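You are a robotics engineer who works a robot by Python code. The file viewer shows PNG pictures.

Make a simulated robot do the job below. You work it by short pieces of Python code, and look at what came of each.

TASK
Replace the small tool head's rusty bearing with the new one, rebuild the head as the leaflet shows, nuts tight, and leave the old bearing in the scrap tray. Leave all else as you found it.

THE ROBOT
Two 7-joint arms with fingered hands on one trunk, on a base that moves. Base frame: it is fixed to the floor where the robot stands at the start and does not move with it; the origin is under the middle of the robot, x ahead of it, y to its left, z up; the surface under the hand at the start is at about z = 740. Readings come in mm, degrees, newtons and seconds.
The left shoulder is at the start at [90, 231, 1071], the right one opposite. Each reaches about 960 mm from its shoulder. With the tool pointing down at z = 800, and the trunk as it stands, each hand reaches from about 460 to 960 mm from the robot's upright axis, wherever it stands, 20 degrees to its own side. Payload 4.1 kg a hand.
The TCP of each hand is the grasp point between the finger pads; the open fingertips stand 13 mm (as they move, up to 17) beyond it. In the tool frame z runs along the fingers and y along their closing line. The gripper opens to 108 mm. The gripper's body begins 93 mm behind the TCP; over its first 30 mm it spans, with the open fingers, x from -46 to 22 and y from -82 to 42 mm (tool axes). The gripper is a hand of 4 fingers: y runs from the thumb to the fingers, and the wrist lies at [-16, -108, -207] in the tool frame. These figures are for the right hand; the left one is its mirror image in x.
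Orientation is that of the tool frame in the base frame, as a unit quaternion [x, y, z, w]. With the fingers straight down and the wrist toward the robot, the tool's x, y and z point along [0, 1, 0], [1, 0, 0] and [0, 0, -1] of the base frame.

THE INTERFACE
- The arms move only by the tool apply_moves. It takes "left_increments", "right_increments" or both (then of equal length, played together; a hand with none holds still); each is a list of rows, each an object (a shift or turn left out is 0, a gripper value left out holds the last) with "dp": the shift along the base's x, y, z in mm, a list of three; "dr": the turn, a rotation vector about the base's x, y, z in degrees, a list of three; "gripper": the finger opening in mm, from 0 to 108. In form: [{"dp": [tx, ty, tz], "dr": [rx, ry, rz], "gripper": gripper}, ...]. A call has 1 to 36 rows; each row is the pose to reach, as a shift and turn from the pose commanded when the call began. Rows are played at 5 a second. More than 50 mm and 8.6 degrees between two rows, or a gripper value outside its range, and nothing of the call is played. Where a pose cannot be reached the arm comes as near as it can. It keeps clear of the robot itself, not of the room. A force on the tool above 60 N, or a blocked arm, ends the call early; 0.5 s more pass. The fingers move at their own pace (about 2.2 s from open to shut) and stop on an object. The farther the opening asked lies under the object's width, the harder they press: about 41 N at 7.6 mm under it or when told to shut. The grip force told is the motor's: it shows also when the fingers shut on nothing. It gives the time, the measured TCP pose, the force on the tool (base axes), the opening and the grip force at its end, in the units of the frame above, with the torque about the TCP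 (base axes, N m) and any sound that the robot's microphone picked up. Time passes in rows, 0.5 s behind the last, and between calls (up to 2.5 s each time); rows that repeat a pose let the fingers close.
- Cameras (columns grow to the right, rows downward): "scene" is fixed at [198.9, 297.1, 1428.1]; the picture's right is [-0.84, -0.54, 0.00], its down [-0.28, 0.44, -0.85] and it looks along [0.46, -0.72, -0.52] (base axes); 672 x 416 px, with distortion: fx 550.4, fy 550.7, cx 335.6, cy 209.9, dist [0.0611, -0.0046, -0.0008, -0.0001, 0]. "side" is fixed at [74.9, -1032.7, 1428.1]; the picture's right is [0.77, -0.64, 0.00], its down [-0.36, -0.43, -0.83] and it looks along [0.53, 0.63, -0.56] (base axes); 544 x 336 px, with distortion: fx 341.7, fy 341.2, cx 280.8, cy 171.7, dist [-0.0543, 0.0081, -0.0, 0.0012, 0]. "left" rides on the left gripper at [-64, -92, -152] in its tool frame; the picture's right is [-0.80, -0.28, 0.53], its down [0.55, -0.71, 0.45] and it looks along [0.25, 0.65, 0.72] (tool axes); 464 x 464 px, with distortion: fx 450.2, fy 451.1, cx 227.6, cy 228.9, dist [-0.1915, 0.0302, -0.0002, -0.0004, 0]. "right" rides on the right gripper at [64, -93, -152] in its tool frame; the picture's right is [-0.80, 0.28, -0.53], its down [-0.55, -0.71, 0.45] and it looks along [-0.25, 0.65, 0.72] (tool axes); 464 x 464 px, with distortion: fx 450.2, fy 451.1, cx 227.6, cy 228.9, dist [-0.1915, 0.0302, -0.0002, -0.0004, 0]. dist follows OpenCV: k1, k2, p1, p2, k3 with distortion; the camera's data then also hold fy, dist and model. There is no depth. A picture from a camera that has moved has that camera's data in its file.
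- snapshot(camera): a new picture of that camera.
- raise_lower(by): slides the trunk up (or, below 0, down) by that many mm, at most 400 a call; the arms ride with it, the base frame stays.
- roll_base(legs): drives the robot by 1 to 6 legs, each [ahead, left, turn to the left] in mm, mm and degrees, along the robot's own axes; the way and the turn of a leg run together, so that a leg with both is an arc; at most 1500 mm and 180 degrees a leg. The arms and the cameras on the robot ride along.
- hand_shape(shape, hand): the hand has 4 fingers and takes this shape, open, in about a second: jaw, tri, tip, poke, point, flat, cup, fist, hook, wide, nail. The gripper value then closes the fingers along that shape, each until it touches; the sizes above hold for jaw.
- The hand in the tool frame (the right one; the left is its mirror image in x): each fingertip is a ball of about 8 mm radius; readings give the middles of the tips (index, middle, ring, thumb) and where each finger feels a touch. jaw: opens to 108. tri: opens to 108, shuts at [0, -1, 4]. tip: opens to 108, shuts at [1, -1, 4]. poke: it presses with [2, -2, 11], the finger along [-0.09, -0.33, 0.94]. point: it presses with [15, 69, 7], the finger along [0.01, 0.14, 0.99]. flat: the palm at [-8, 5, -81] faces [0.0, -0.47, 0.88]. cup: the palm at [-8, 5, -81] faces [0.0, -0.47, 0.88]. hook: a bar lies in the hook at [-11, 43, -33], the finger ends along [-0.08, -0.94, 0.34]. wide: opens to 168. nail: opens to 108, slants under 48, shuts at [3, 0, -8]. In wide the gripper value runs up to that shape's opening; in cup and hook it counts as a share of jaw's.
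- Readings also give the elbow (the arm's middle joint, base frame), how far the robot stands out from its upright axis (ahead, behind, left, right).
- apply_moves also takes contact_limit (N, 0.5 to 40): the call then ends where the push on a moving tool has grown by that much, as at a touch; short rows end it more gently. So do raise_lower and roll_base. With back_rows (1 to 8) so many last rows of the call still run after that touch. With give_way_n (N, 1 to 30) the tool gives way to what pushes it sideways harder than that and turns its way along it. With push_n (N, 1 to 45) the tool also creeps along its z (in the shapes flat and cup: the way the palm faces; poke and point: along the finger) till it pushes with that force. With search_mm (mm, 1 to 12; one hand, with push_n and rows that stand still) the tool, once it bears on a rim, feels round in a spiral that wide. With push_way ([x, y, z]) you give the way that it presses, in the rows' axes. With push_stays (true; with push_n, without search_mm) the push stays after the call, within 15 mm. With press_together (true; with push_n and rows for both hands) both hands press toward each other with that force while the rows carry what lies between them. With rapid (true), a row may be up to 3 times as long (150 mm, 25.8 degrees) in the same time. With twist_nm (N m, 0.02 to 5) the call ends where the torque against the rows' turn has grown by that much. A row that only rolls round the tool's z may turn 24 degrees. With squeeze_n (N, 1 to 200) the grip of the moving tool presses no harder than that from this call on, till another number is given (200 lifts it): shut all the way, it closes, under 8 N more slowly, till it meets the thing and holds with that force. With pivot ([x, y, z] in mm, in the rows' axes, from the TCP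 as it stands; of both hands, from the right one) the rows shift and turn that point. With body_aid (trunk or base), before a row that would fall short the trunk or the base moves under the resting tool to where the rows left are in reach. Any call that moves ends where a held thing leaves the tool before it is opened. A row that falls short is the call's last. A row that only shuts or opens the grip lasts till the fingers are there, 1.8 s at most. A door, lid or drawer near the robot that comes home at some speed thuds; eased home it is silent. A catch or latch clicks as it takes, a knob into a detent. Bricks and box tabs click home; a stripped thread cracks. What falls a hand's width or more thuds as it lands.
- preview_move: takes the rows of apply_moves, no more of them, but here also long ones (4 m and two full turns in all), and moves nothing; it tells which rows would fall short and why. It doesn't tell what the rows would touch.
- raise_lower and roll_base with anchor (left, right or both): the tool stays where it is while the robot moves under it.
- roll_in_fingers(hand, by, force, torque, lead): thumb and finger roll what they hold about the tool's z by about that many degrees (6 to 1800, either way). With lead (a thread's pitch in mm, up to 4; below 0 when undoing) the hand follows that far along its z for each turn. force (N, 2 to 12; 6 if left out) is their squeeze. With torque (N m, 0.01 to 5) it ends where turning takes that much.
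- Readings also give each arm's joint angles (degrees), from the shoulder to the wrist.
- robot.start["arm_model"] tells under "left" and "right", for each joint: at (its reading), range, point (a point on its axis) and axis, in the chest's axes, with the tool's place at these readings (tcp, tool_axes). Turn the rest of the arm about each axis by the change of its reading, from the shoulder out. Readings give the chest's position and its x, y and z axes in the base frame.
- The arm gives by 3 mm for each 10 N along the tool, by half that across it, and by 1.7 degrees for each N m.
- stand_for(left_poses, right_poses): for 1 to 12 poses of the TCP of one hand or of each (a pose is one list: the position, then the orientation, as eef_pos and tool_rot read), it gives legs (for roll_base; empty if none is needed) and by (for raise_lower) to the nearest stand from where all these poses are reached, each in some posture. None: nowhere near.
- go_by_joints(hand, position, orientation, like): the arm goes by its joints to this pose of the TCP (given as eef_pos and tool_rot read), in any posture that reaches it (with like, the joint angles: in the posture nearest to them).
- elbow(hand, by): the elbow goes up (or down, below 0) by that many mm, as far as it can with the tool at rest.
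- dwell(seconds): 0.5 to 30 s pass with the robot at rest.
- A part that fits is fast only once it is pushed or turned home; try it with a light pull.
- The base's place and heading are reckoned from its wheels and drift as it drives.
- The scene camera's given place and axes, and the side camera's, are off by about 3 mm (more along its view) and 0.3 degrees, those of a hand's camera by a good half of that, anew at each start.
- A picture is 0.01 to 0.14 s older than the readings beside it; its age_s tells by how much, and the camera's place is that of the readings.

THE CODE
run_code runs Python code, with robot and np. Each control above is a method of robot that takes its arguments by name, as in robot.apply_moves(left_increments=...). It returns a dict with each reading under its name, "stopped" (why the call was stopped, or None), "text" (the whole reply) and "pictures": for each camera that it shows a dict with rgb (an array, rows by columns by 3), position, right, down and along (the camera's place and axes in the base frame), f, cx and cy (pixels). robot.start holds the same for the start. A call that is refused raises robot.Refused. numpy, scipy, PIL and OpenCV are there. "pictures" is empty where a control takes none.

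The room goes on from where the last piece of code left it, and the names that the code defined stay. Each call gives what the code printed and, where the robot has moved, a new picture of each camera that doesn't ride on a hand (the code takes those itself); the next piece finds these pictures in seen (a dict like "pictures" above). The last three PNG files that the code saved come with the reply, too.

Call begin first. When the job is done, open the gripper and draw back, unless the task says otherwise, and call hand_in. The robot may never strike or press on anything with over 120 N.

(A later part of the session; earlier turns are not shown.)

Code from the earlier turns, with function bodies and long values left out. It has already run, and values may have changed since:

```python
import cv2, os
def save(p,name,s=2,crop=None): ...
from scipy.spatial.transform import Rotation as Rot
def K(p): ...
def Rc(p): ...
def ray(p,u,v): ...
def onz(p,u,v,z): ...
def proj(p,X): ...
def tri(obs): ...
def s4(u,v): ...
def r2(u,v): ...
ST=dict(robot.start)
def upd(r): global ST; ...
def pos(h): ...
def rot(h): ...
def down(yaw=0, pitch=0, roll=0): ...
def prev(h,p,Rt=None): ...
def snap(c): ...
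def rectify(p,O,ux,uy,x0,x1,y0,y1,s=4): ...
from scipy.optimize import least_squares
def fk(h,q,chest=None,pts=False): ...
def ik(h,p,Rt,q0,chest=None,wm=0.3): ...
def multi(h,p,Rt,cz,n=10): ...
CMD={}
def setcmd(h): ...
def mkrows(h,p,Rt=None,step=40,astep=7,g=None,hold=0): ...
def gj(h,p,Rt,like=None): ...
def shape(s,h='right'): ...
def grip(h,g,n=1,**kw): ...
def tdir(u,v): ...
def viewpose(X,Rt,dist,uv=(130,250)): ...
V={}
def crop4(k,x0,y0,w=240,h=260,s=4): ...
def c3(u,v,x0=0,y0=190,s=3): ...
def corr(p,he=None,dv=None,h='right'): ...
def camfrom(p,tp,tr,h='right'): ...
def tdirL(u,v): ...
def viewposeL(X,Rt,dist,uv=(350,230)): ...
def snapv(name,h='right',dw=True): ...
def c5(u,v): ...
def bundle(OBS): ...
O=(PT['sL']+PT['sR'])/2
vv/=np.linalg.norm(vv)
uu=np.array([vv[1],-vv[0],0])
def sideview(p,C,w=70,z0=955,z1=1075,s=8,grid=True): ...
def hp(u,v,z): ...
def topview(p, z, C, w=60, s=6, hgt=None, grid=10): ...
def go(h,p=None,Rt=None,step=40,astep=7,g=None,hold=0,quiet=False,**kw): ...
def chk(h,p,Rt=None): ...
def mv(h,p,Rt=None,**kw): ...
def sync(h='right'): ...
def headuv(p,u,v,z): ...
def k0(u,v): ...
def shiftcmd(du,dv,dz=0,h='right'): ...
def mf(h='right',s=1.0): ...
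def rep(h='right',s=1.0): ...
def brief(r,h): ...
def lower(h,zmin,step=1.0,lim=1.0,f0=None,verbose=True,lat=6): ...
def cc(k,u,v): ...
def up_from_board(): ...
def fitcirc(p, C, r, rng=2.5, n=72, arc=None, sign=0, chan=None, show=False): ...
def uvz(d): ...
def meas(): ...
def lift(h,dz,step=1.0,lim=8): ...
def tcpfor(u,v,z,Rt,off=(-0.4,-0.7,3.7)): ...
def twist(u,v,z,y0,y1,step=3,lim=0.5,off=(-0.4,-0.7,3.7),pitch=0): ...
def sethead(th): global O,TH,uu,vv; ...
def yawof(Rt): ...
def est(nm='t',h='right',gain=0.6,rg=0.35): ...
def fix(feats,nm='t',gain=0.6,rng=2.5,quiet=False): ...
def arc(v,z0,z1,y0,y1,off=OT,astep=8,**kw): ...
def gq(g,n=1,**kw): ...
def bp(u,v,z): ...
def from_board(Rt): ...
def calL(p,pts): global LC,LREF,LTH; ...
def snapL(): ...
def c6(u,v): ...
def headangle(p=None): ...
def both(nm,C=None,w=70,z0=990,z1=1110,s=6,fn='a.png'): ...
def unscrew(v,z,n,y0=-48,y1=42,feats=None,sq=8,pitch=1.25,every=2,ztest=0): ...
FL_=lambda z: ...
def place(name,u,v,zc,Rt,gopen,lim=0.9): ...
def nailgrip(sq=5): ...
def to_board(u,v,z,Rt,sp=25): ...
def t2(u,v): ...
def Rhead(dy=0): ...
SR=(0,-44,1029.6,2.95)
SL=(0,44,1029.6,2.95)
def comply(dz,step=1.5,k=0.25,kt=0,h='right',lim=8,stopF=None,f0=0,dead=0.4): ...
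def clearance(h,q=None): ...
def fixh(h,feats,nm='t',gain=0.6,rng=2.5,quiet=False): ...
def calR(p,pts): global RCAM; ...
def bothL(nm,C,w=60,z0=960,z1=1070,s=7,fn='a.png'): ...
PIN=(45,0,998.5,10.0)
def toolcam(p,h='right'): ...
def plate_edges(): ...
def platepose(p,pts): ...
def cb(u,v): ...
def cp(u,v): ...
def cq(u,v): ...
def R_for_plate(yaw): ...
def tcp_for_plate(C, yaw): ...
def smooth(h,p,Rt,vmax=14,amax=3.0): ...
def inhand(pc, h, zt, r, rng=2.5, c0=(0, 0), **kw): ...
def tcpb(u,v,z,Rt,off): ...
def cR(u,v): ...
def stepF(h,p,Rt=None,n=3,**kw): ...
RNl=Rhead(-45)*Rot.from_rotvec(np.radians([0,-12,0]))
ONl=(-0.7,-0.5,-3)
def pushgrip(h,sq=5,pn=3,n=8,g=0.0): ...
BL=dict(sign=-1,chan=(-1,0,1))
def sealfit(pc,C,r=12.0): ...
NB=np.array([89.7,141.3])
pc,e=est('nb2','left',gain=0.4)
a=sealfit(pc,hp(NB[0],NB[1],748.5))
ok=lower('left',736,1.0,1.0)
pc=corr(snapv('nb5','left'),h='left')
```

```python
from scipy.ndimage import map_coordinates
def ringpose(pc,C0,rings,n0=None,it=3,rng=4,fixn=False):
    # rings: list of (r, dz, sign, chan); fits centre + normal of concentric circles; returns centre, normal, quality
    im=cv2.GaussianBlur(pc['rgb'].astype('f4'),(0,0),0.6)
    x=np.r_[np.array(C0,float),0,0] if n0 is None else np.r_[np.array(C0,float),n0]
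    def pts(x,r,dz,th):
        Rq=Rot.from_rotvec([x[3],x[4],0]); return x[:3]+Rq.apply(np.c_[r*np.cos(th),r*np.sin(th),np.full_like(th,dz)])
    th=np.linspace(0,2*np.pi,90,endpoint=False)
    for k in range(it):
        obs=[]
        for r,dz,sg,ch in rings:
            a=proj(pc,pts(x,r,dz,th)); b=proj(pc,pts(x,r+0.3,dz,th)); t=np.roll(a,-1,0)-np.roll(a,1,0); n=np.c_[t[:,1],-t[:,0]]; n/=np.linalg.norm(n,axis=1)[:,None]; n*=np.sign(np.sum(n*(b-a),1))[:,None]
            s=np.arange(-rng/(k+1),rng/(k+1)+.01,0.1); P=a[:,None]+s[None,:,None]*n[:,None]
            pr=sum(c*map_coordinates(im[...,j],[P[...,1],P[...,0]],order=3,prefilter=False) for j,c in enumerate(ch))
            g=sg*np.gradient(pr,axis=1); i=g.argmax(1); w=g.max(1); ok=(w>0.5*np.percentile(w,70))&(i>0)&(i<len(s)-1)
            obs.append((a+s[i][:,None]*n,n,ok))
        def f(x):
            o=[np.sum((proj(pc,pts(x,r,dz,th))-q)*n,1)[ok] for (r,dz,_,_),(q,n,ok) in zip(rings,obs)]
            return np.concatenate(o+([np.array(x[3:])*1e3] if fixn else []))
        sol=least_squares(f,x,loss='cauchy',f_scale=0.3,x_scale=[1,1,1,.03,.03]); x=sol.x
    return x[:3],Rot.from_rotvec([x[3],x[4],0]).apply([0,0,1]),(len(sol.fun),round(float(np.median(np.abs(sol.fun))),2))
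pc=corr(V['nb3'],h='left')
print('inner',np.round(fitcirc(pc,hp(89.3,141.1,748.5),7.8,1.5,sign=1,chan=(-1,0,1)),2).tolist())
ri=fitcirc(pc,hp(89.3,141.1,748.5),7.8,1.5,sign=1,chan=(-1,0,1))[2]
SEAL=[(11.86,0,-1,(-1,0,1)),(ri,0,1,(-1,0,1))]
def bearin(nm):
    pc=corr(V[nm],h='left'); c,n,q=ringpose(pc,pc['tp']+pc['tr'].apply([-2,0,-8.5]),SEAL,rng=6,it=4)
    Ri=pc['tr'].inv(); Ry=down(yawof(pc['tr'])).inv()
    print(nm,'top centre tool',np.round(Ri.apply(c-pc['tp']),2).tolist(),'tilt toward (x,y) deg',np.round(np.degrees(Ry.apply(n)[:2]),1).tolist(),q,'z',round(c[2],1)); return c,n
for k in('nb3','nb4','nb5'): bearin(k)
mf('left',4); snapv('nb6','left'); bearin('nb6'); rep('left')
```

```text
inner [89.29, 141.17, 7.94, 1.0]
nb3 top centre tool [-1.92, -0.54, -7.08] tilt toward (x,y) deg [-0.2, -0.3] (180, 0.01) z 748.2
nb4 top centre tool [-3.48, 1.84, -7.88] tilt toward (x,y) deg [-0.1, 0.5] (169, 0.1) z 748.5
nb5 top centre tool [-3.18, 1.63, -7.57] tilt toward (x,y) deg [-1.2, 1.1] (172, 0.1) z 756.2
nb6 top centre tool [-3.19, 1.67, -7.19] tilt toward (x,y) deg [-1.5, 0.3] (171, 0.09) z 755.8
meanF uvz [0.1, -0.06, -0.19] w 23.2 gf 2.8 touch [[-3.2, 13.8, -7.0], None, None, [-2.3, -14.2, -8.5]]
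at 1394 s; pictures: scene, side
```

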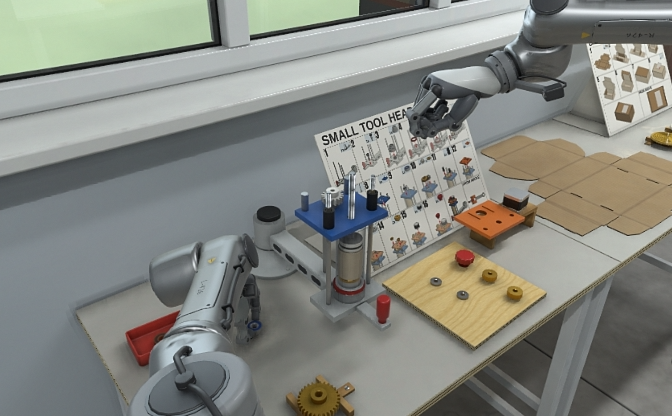

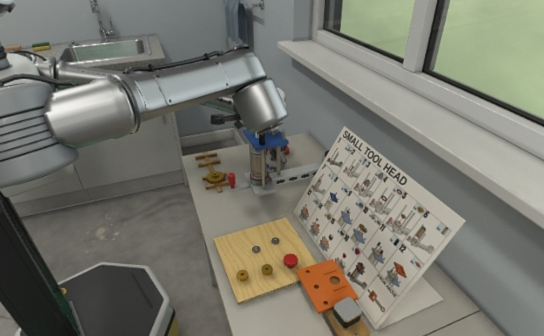

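```python
for i in range(3):
    mf('left',5); snapv('nb7','left'); bearin('nb7'); print(ST['left_gripper_width'],ST['left_gripper_force'],ST['left_touch'])
Pa=tcpfor(60,125,1075,RNl,(-3.2,1.7,-7.2)); print(chk('left',Pa,RNl))
save(cv2.resize(V['nb7']['rgb'][200:464,140:404],(720,720),interpolation=cv2.INTER_CUBIC),'a.png',1)
```

```text
nb7 top centre tool [-3.33, 1.66, -7.36] tilt toward (x,y) deg [-1.6, 0.8] (173, 0.01) z 756.0
24.4 2.9 [[-2.9, 13.7, -8.2], None, None, [-2.3, -13.1, -9.1]]
nb7 top centre tool [-3.43, 1.68, -7.16] tilt toward (x,y) deg [-2.0, 0.4] (171, 0.01) z 755.8
23.5 3.0 [[-3.3, 13.8, -8.1], None, None, [-2.7, -12.8, -8.5]]
nb7 top centre tool [-8.49, -8.41, -23.59] tilt toward (x,y) deg [5.1, 9.9] (58, 0.56) z 772.9
19.6 2.9 [[-5.1, 13.4, -0.2], None, None, [-5.2, -12.6, -0.8]]
True
at 1411 s; pictures: scene, side, a.png
```

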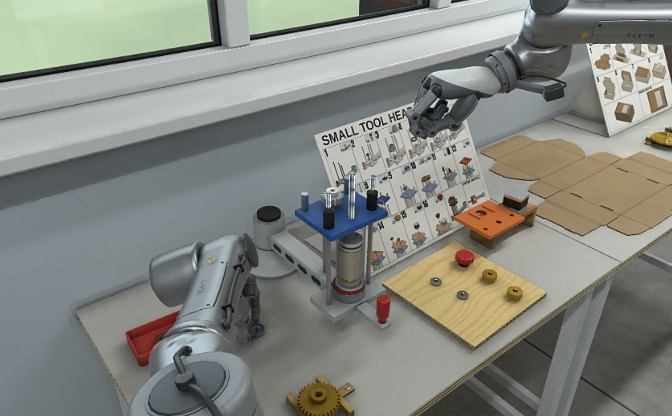

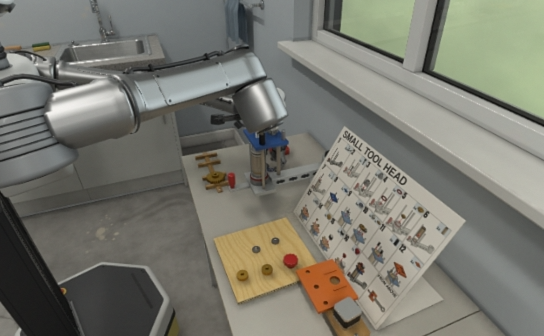

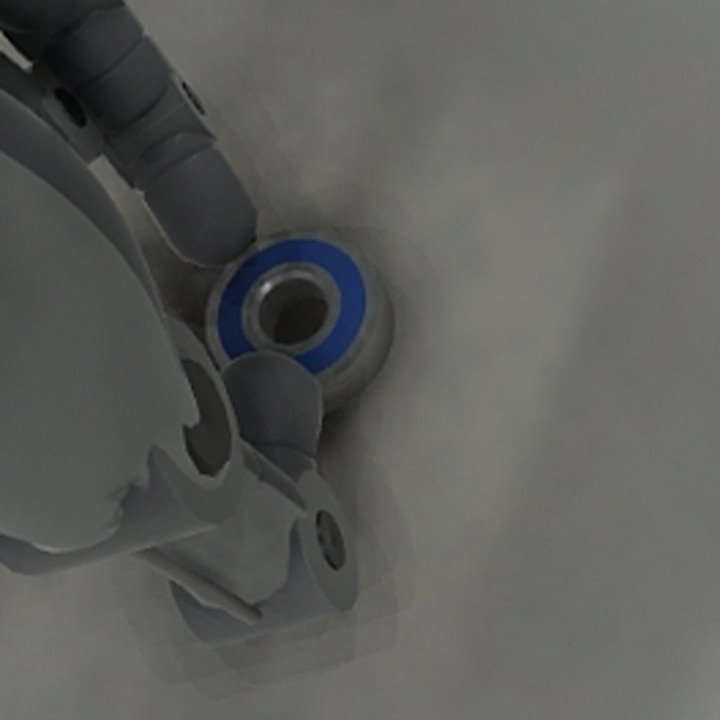

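```python
def bearin(nm,c0=(-2,0,-1.5)):
    pc=corr(V[nm],h='left'); C=pc['tp']+pc['tr'].apply(c0); a=sealfit(pc,C); c,n,q=ringpose(pc,hp(a[0],a[1],C[2]),SEAL,rng=4,it=4)
    Ri=pc['tr'].inv(); Ry=down(yawof(pc['tr'])).inv()
    print(nm,'top centre tool',np.round(Ri.apply(c-pc['tp']),2).tolist(),'tilt toward (x,y) deg',np.round(np.degrees(Ry.apply(n)[:2]),1).tolist(),q,'uvz',np.round([(c-O)@uu,(c-O)@vv,c[2]],2).tolist()); return c,n
bearin('nb7',(-5,0,-1)); 
print('old bearing in hand images');
save(np.hstack([cv2.resize(V[k]['rgb'][200:464,140:404],(600,600),interpolation=cv2.INTER_CUBIC) for k in('b6','nb7')]),'b.png',1)
ok=lower('left',CMD['left'][0][2]-2,0.7,0.8); 
grip('left',36,1); snapv('nb8','left'); c,n=bearin('nb8',(-5,0,-1))
```

```text
nb7 top centre tool [-5.37, 1.38, 0.11] tilt toward (x,y) deg [-0.3, 0.6] (147, 0.08) uvz [87.34, 136.28, 749.1]
old bearing in hand images
f0 0.44 747.4:(-0.0,-0.0,0.7) 746.7:(0.4,0.7,1.6)
grip->36: w=35.6 gf=0.0 F=[0.5, 0.1, -0.1] tips=[[-0.7, 25.1, -7.6], [9.1, -3.7, -51.9], [27.1, -8.3, -59.8], [1.1, -26.0, -9.0]] {}
nb8 top centre tool [-9.08, 1.42, -0.77] tilt toward (x,y) deg [-0.1, -0.1] (180, 0.01) uvz [84.93, 133.82, 749.34]
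at 1415 s; pictures: scene, side, b.png
```

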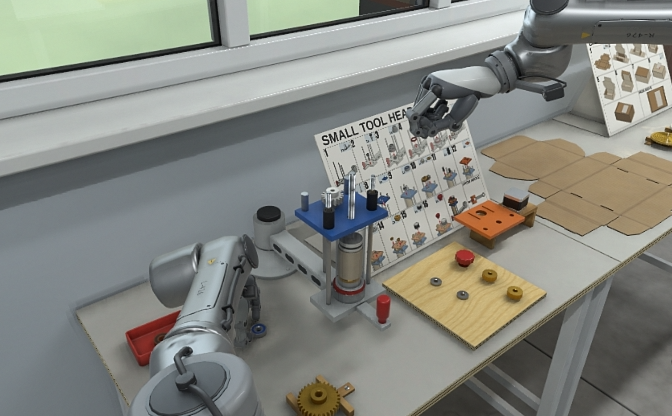

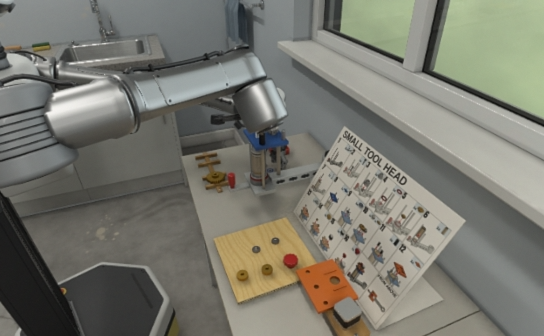

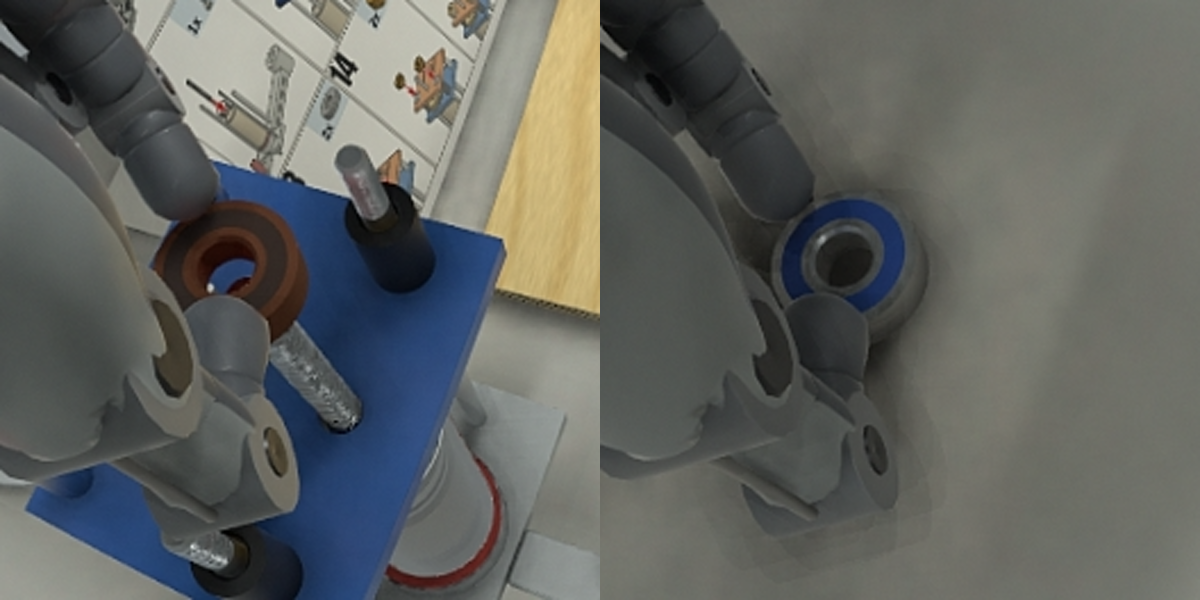

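```python
OB=np.array([0.5,0.3,-2.2])
grip('left',40,1)
def centre_on(c):
    Rq=CMD['left'][1]; go('left',c-Rq.apply(OB),Rq,step=2.5,quiet=True,hold=1)
centre_on(c+[0,0,0])
snapv('nb9','left'); c,n=bearin('nb9',OB)
if np.linalg.norm(CMD['left'][0]-(c-CMD['left'][1].apply(OB)))>0.6:
    centre_on(c); snapv('nb9','left'); c,n=bearin('nb9',OB)
grip('left',12,3,squeeze_n=5); rep('left')
snapv('nb10','left'); c,n=bearin('nb10',OB)
lift('left',6,1.5); rep('left')
for i in range(4):
    snapv('nb11','left'); bearin('nb11',OB); print(ST['left_gripper_width'],ST['left_gripper_force'],ST['left_touch']); mf('left',6)
snapv('nb11','left'); bearin('nb11',OB)
save(np.hstack([cv2.resize(V[k]['rgb'][200:464,140:404],(600,600),interpolation=cv2.INTER_CUBIC) for k in('nb10','nb11')]),'b.png',1)
```

```text
grip->40: w=39.2 gf=0.1 F=[0.8, 0.4, 0.2] tips=[[-0.9, 27.0, -7.5], [9.2, -3.2, -51.3], [27.1, -8.3, -59.8], [1.0, -28.3, -9.7]] {}
nb9 top centre tool [0.03, 0.83, -1.76] tilt toward (x,y) deg [-0.2, -0.0] (180, 0.01) uvz [84.91, 133.05, 749.01]
nb9 top centre tool [1.19, 0.09, -2.18] tilt toward (x,y) deg [-0.3, -0.1] (171, 0.01) uvz [85.24, 133.68, 748.84]
grip->12: w=19.8 gf=5.3 F=[0.4, -0.2, 2.3] tips=[[-1.7, 16.7, -7.6], [8.9, -3.1, -59.3], [27.0, -5.6, -67.3], [0.4, -19.5, -8.6]] {'left_touch': [[0.5, 13.1, -0.8], None, None, [-1.6, -14.5, -0.1]]}
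meanF uvz [0.42, -0.15, 1.62] w 21.1 gf 3.3 touch [[0.5, 12.9, -1.2], None, None, [-2.2, -13.4, -1.2]]
nb10 top centre tool [0.56, 0.57, -1.6] tilt toward (x,y) deg [-0.6, 0.7] (114, 0.09) uvz [85.06, 132.81, 748.4]
748.5:(0.1,0.1,-0.4) 750.0:(0.3,0.1,-0.3) 751.5:(0.5,-0.1,-0.5) 753.0:(0.3,-0.2,0.0)
meanF uvz [0.07, 0.02, -0.49] w 20.7 gf 2.9 touch [[1.0, 12.8, -1.7], None, None, [-2.1, -13.8, -1.3]]
nb11 top centre tool [0.68, 0.85, -1.23] tilt toward (x,y) deg [-0.3, 0.9] (111, 0.08) uvz [85.28, 132.65, 754.02]
20.7 3.2 [[0.8, 12.8, -0.6], None, None, [-2.1, -14.3, -1.3]]
nb11 top centre tool [0.79, 1.03, -0.91] tilt toward (x,y) deg [-0.3, 0.7] (114, 0.09) uvz [85.45, 132.55, 753.68]
20.7 2.8 [[0.8, 14.2, -0.6], None, None, [-2.4, -14.2, -1.5]]
nb11 top centre tool [0.74, 0.95, -1.04] tilt toward (x,y) deg [-0.2, 0.8] (115, 0.09) uvz [85.37, 132.59, 753.82]
20.7 3.2 [[0.8, 12.8, -0.7], None, None, [-2.6, -13.6, -1.4]]
nb11 top centre tool [0.53, 0.6, -1.6] tilt toward (x,y) deg [0.0, 1.1] (113, 0.09) uvz [85.06, 132.77, 754.41]
20.7 2.4 [[1.2, 12.5, -1.0], None, None, [-2.5, -14.3, -0.5]]
nb11 top centre tool [0.75, 0.98, -0.98] tilt toward (x,y) deg [-0.3, 0.8] (116, 0.09) uvz [85.39, 132.56, 753.76]
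at 1453 s; pictures: scene, side, b.png
```

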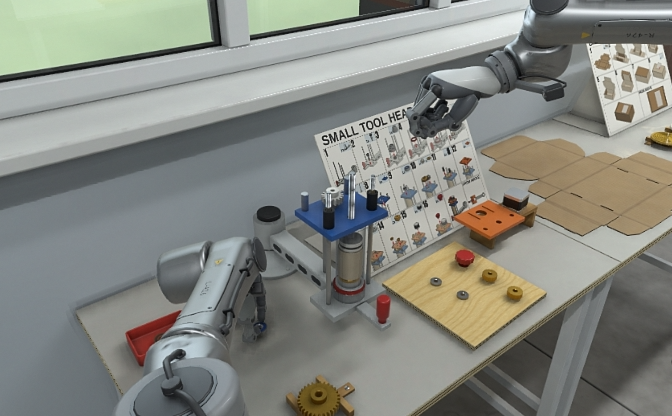

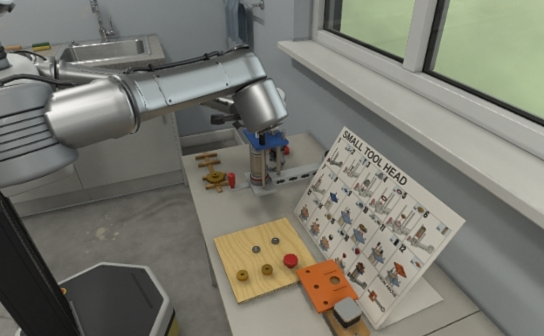

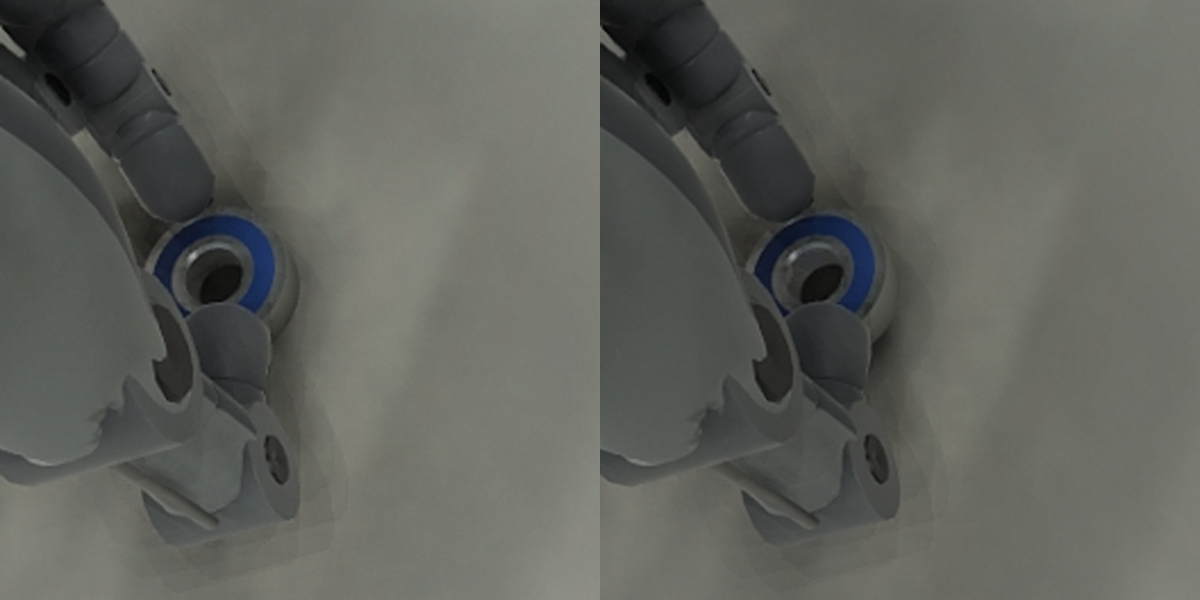

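```python
OB=np.array([0.7,0.9,-1.1]); Rq=RNl
smooth('left',tcpfor(80,138,915,Rq,OB),Rq,vmax=13)
print(ST['left_gripper_width'],ST['left_gripper_force'],ST['left_joint angles'])
smooth('left',tcpfor(65,130,1075,Rq,OB),Rq,vmax=13)
print(ST['left_gripper_width'],ST['left_gripper_force'],ST['left_joint angles'])
smooth('left',tcpfor(0,0,1070,Rq,OB),Rq,vmax=12)
print(ST['left_gripper_width'],ST['left_gripper_force'],ST['left_joint angles'])
pc,e=est('t','left',gain=0.8); print(e)
bothL('nc0',hp(0,0,0),w=50,z0=960,z1=1090,s=6); bearin('nc0',OB)
print(SR,SL,PIN)
```

```text
20.7 3.1 [91.9, 11.4, -73.6, 60.4, 100.4, -51.6, 3.2]
20.7 3.1 [103.0, 14.7, -65.9, 60.2, 105.0, -62.8, 6.9]
20.7 3.1 [108.8, 8.5, -70.9, 69.6, 100.6, -55.3, 25.6]
[-0.7 -0.2 -0.5]
nc0 top centre tool [0.84, 1.31, -0.49] tilt toward (x,y) deg [-0.7, 0.9] (129, 0.1) uvz [-0.15, -0.62, 1068.96]
(0, -44, 1029.6, 2.95) (0, 44, 1029.6, 2.95) (45, 0, 998.5, 10.0)
at 1468 s; pictures: scene, side, a.png
```

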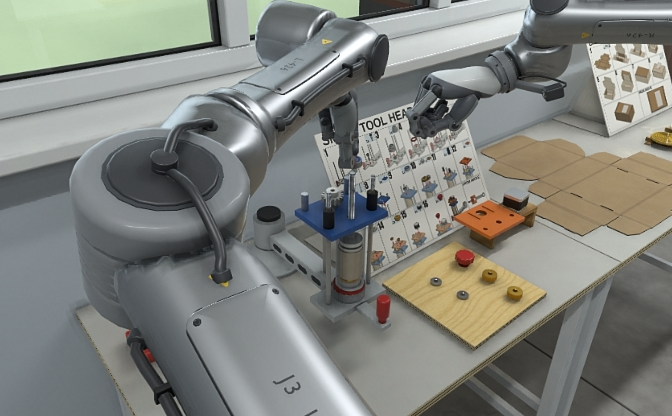

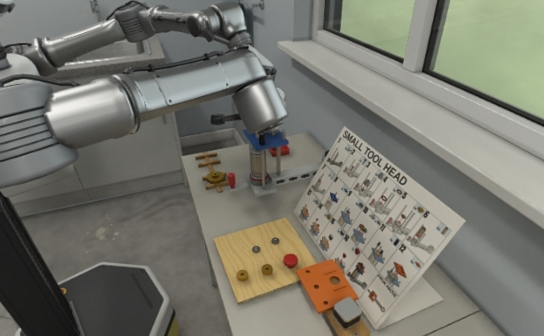

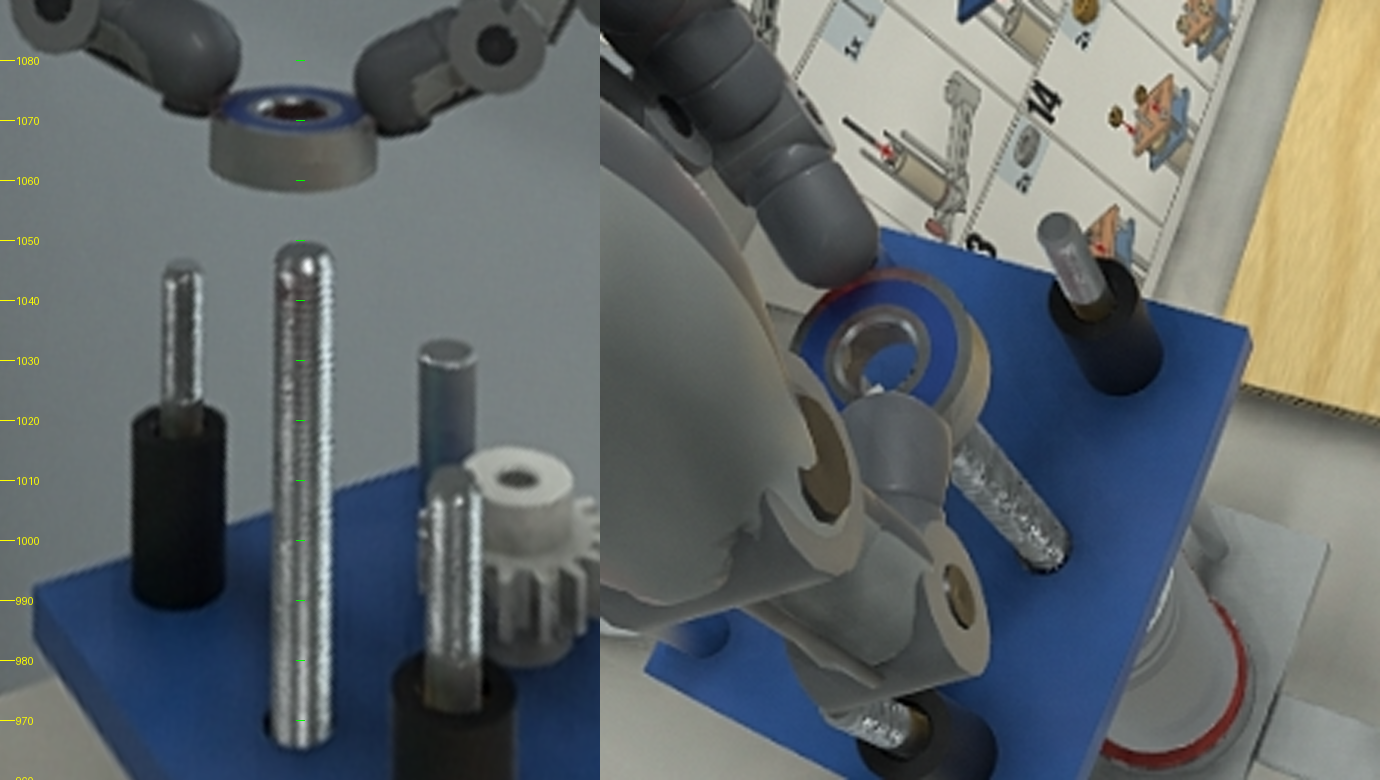

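```python
def two(nm,z0=965,z1=1085,w=30,s=8,fn='a.png'):
    a=corr(V[nm],h='left'); b=V['R'+nm]; C=hp(0,0,0); out=[]
    for p in (b,a):
        d=C-p['position']; d[2]=0; d/=np.linalg.norm(d); rx=np.array([d[1],-d[0],0]); print('view dir uv',np.round(uvz(d)[:2],2).tolist(),'right uv',np.round(uvz(rx)[:2],2).tolist())
        out.append(sideview(p,C,w,z0,z1,s))
    save(np.hstack(out),fn,1)
def ringlat(p,c0):
    c,n,q=ringpose(p,c0,SEAL,rng=4,it=4); return c,n,q
two('nc0')
c,n=bearin('nc0',OB)
cr,nr,q=ringpose(V['Rnc0'],hp(-1.5,1,1071.5),SEAL,rng=4,it=4); print(uvz(cr-O)[:2],cr[2],nr,q)
pc=corr(V['nc0'],h='left')
for f in (SR,(0,-44,999.5,8.8)): print(np.round(fitcirc(pc,hp(*f[:3]),f[3],2.0),2).tolist())
```

```text
view dir uv [0.51, 0.86] right uv [0.86, -0.51]
view dir uv [0.9, -0.44] right uv [-0.44, -0.9]
nc0 top centre tool [0.84, 1.31, -0.49] tilt toward (x,y) deg [-0.7, 0.9] (129, 0.1) uvz [-0.15, -0.62, 1068.96]
[ 5.7 11.7] 1067.9574972527944 [-0.  -0.1  1. ] (135, 0.13)
[-0.41, -42.73, 3.65, 0.82]
[0.21, -43.74, 8.9, 0.76]
at 1468 s; pictures: a.png
```

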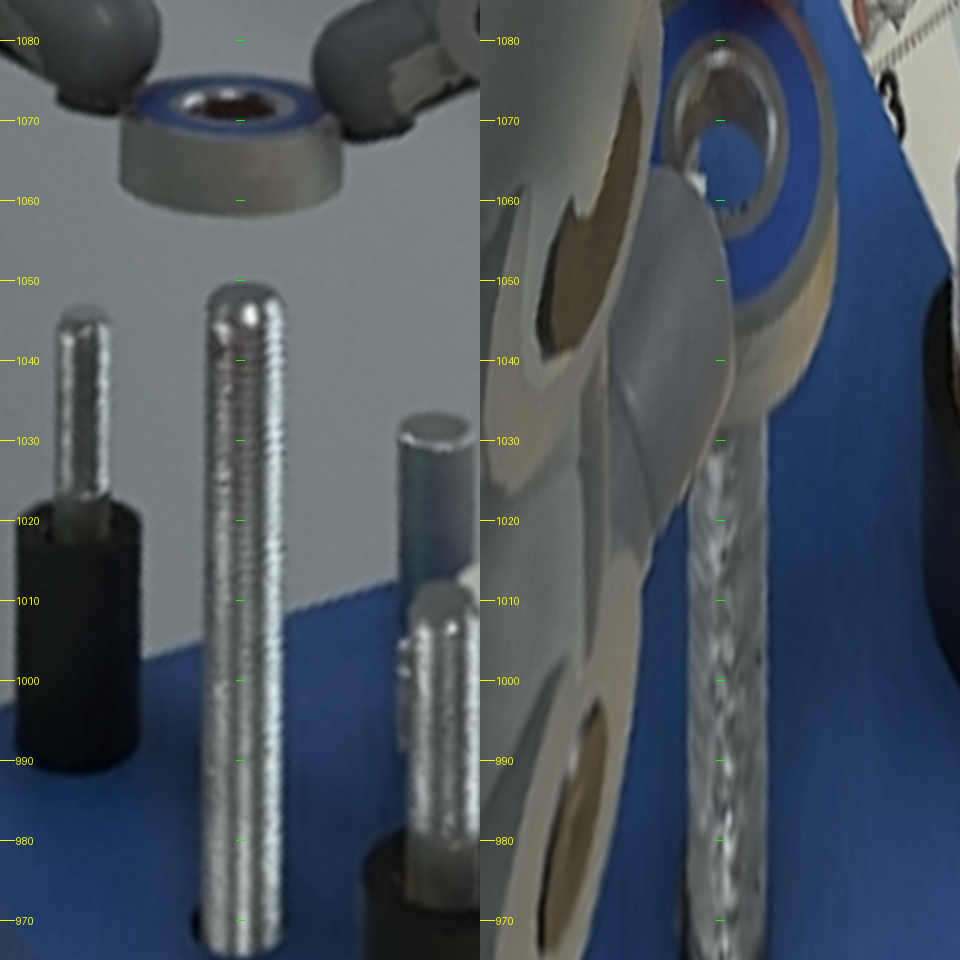

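```python
P=CMD['left'][0]+uu*1.55+vv*(-1.15)+[0,0,-10]
go('left',P,step=3,quiet=True,hold=1)
bothL('nc1',hp(0,0,0)); two('nc1'); bearin('nc1',OB); rep('left')
```

```text
view dir uv [0.51, 0.86] right uv [0.86, -0.51]
view dir uv [0.9, -0.43] right uv [-0.43, -0.9]
nc1 top centre tool [0.96, 1.53, -0.15] tilt toward (x,y) deg [-0.8, 0.9] (129, 0.1) uvz [1.59, -1.89, 1058.61]
meanF uvz [-0.11, 0.03, -0.49] w 20.7 gf 3.5 touch [[1.0, 13.1, -0.9], None, None, [-1.0, -14.0, -1.1]]
at 1471 s; pictures: scene, side, a.png
```

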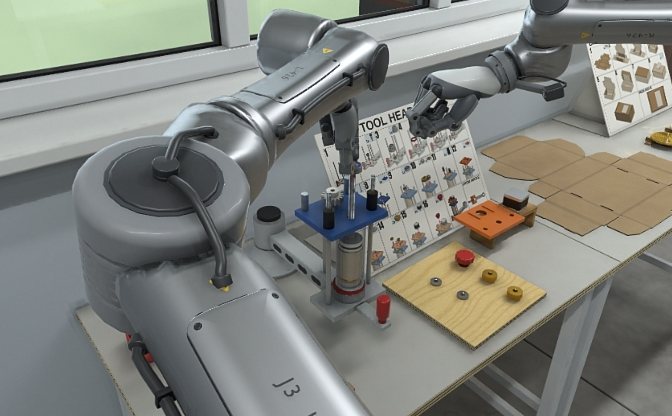

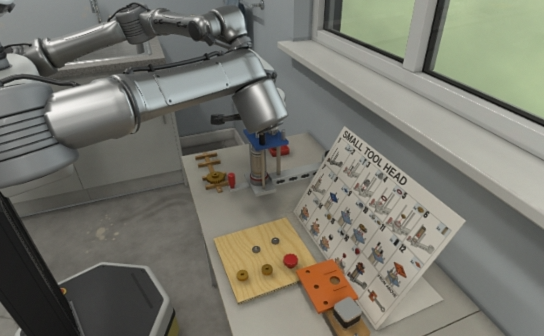

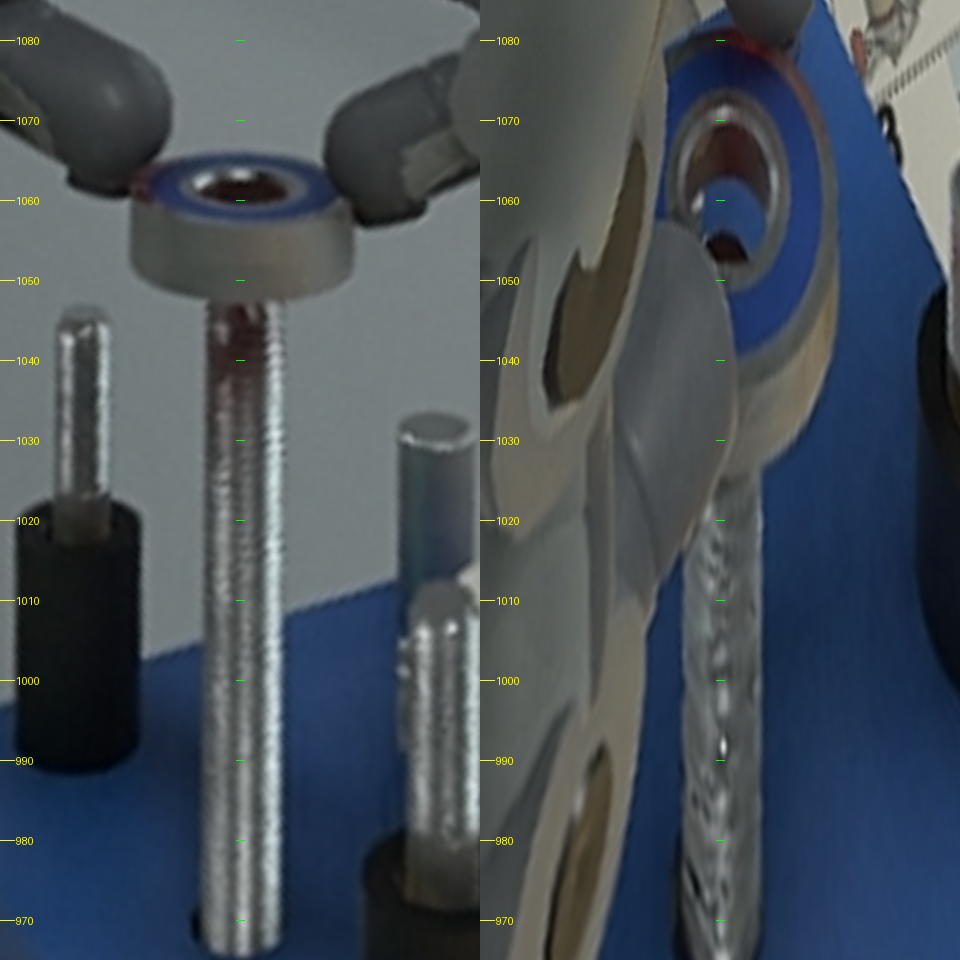

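```python
P=CMD['left'][0]+uu*0.7+vv*0.4+[0,0,-1]
go('left',P,quiet=True)
f=comply(-18,1.5,h='left',stopF=1.2,f0=-0.35,lim=4,dead=0.5)
bothL('nc2',hp(0,0,0)); two('nc2'); bearin('nc2',OB)
```

```text
1056.2:[0.2, -0.6, -0.7] 1054.7:[0.0, 0.0, -0.1] 1053.2:[-0.2, -0.2, -0.5] 1051.7:[0.0, 0.3, -0.5] 1050.2:[0.0, -0.2, -0.2] 1048.7:[0.0, -0.0, -0.6] 1047.2:[0.2, 0.3, -0.1] 1045.7:[0.5, 0.0, -0.3] 1044.2:[0.1, -0.2, -0.4] 1042.7:[0.2, -0.1, -0.6] 1041.2:[-0.0, 0.4, -0.4] 1039.7:[0.4, 0.2, -0.2]
view dir uv [0.51, 0.86] right uv [0.86, -0.51]
view dir uv [0.9, -0.44] right uv [-0.44, -0.9]
nc2 top centre tool [0.75, 1.33, -0.4] tilt toward (x,y) deg [-0.3, 0.9] (128, 0.09) uvz [2.09, -1.6, 1039.9]
at 1484 s; pictures: scene, side, a.png
```

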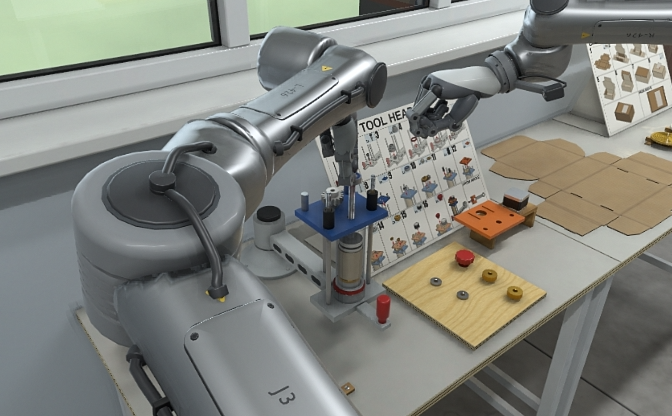

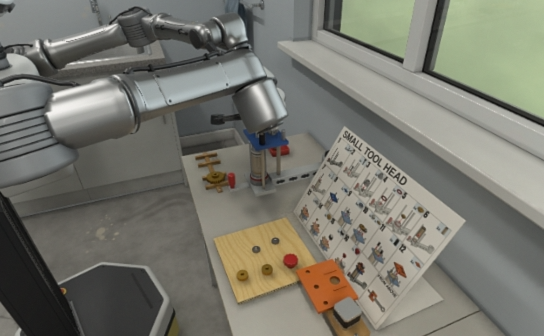

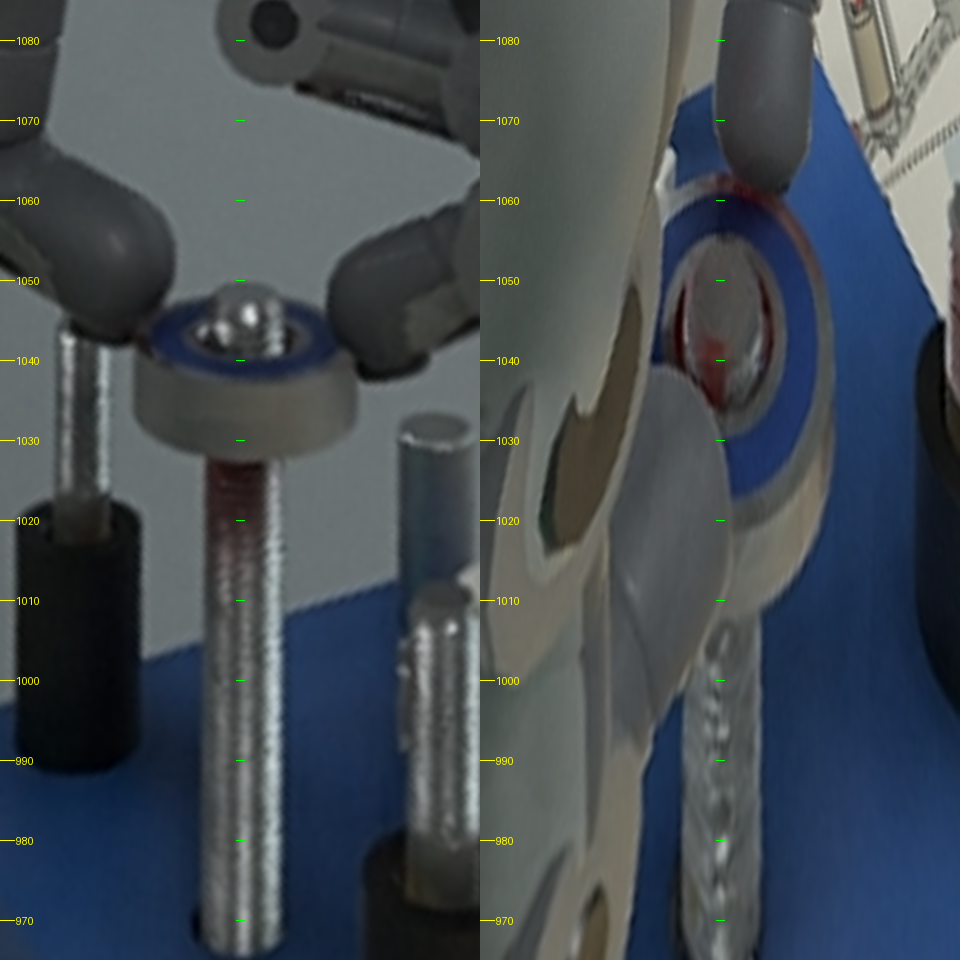

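```python
f=comply(984-CMD['left'][0][2],3.5,h='left',stopF=1.2,f0=-0.35,lim=4,dead=0.6)
print(CMD['left'][0])
if CMD['left'][0][2]<984.1: f=comply(-8,1.0,h='left',stopF=1.0,f0=-0.35,lim=4,dead=0.6)
print(ST['left_touch'])
bothL('nc3',hp(0,0,0),w=60,z0=950,z1=1060); bearin('nc3',OB)
```

```text
1036.2:[-0.1, 0.4, -0.3] 1032.7:[0.4, 0.1, -0.0] 1029.2:[-0.0, -0.0, -0.4] 1025.7:[-0.3, -0.3, -0.2] 1022.2:[0.0, 0.1, -0.1] 1018.7:[-0.0, -0.4, -0.5] 1015.2:[-0.0, -0.1, -0.2] 1011.7:[0.0, 0.1, 0.0] 1008.2:[-0.4, -0.1, -0.5] 1004.7:[-0.5, -0.4, 0.0] 1001.2:[0.2, -0.1, -0.0] 997.7:[-0.2, -0.4, -0.1] 994.2:[-0.4, -0.4, -0.2] 990.7:[-0.2, 0.6, -0.3] 987.2:[-0.1, 0.1, -0.2] 984.0:[0.1, 0.2, -0.4]
[ 570.3 -336.8  984. ]
983.0:[0.3, 0.0, -0.1] 982.0:[0.2, -0.2, -0.5] 981.0:[0.2, -0.1, -0.2] 980.0:[-0.2, -0.1, -0.4] 979.0:[-0.4, -0.2, -0.5] 978.0:[-0.3, -0.3, -0.1] 977.0:[-0.2, -0.2, 0.6] 976.0:[-0.0, -0.0, 0.5]
[[1.4, 12.5, -1.0], None, None, [-1.2, -13.8, -1.2]]
nc3 top centre tool [0.44, 0.93, -1.04] tilt toward (x,y) deg [-0.5, 0.1] (83, 0.09) uvz [1.53, -1.39, 976.93]
at 1512 s; pictures: scene, side, a.png
```

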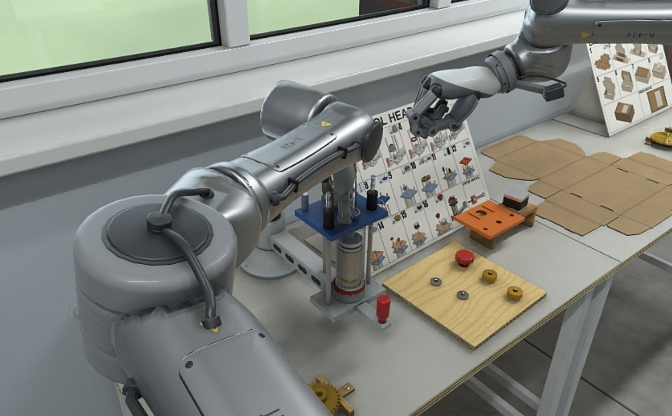

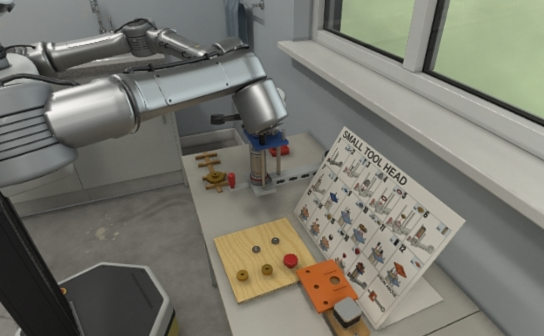

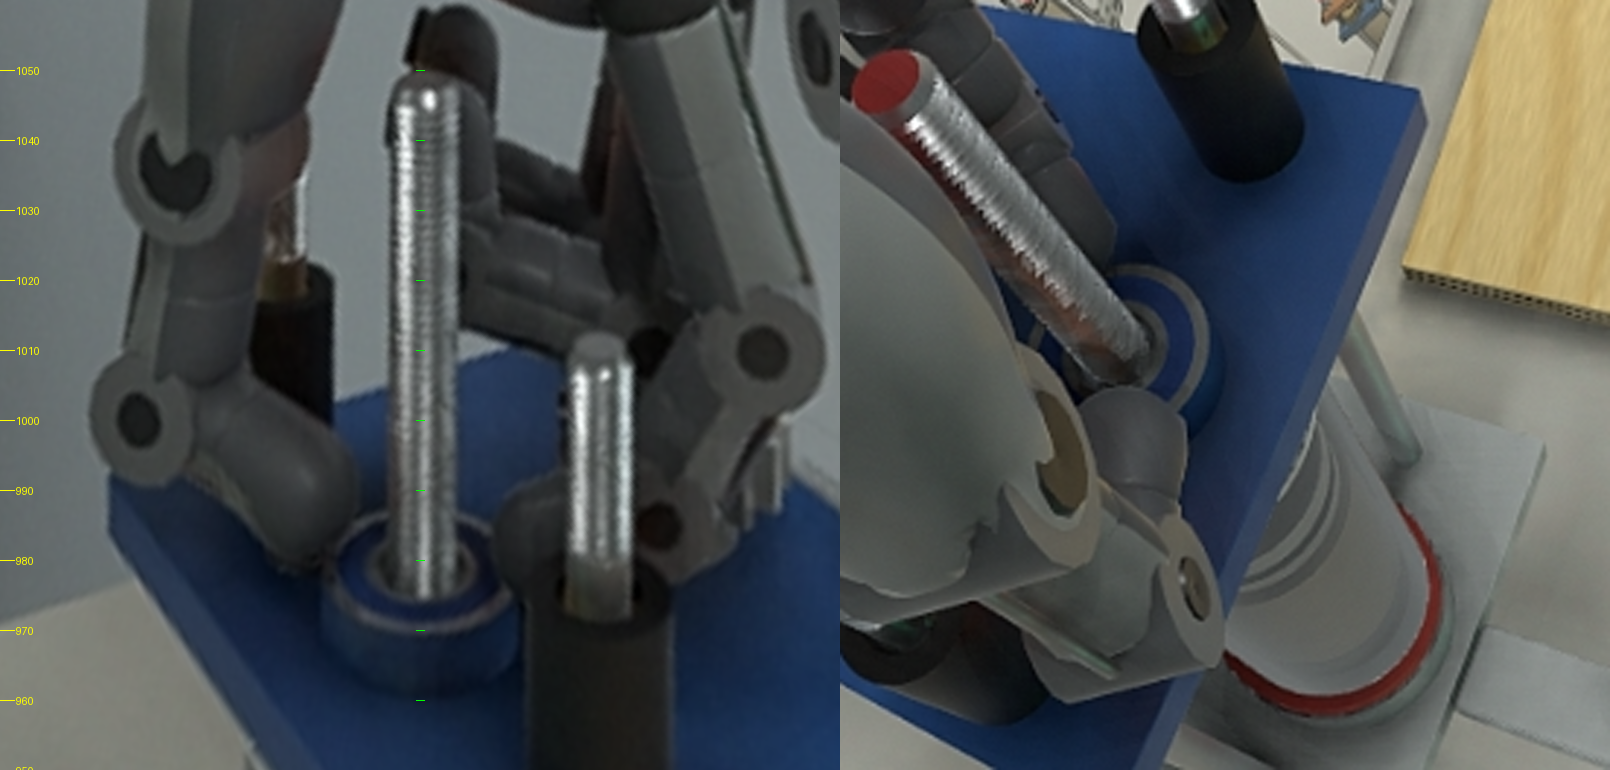

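```python
P=CMD['left'][0]+[0,0,0.7]; go('left',P,quiet=True)
grip('left',36,1); rep('left')
lift('left',8,2,lim=1.5)
P=CMD['left'][0].copy(); P[2]=1068
go('left',P,step=5,contact_limit=1.5,hold=1)
bothL('nc4',hp(0,0,0),w=60,z0=950,z1=1060)
pc=corr(V['nc4'],h='left'); c,n,q=ringpose(V['Rnc4'],hp(0,0,979),SEAL,rng=3,it=4); print(uvz(c-O)[:2],c[2],n,q)
save(np.hstack([sideview(V[k],hp(0,0,0),45,950,1055,7) for k in ('Rb0','Rnc4')]),'b.png',1)
```

```text
grip->36: w=35.3 gf=0.1 F=[-0.6, -0.1, -0.1] tips=[[-1.0, 25.2, -7.6], [8.6, -4.4, -50.6], [27.0, -7.7, -60.6], [1.3, -25.4, -8.8]] {}
meanF uvz [-0.37, 0.04, 0.19] w 35.4 gf 0.0 touch None
978.7:(-0.3,0.1,0.0) 980.7:(-0.2,0.3,0.3) 982.7:(0.2,-0.5,-0.2) 984.7:(0.2,0.0,-0.2)
t=1522.1 stop=None pos=[ 570.4 -335.5 1068.1] F=[-0.4  0.2 -0.7] T=[-0.01, -0.01, 0.01] w=35.4 gf=0.1 | 
   err [0.1 1.3 0.1] [ 0.1 -0.  -0.3] q [108   8 -70  69 100 -56  25]
[1.5 2.6] 976.9987911660788 [0. 0. 1.] (141, 0.06)
at 1523 s; pictures: scene, side, a.png, b.png
```

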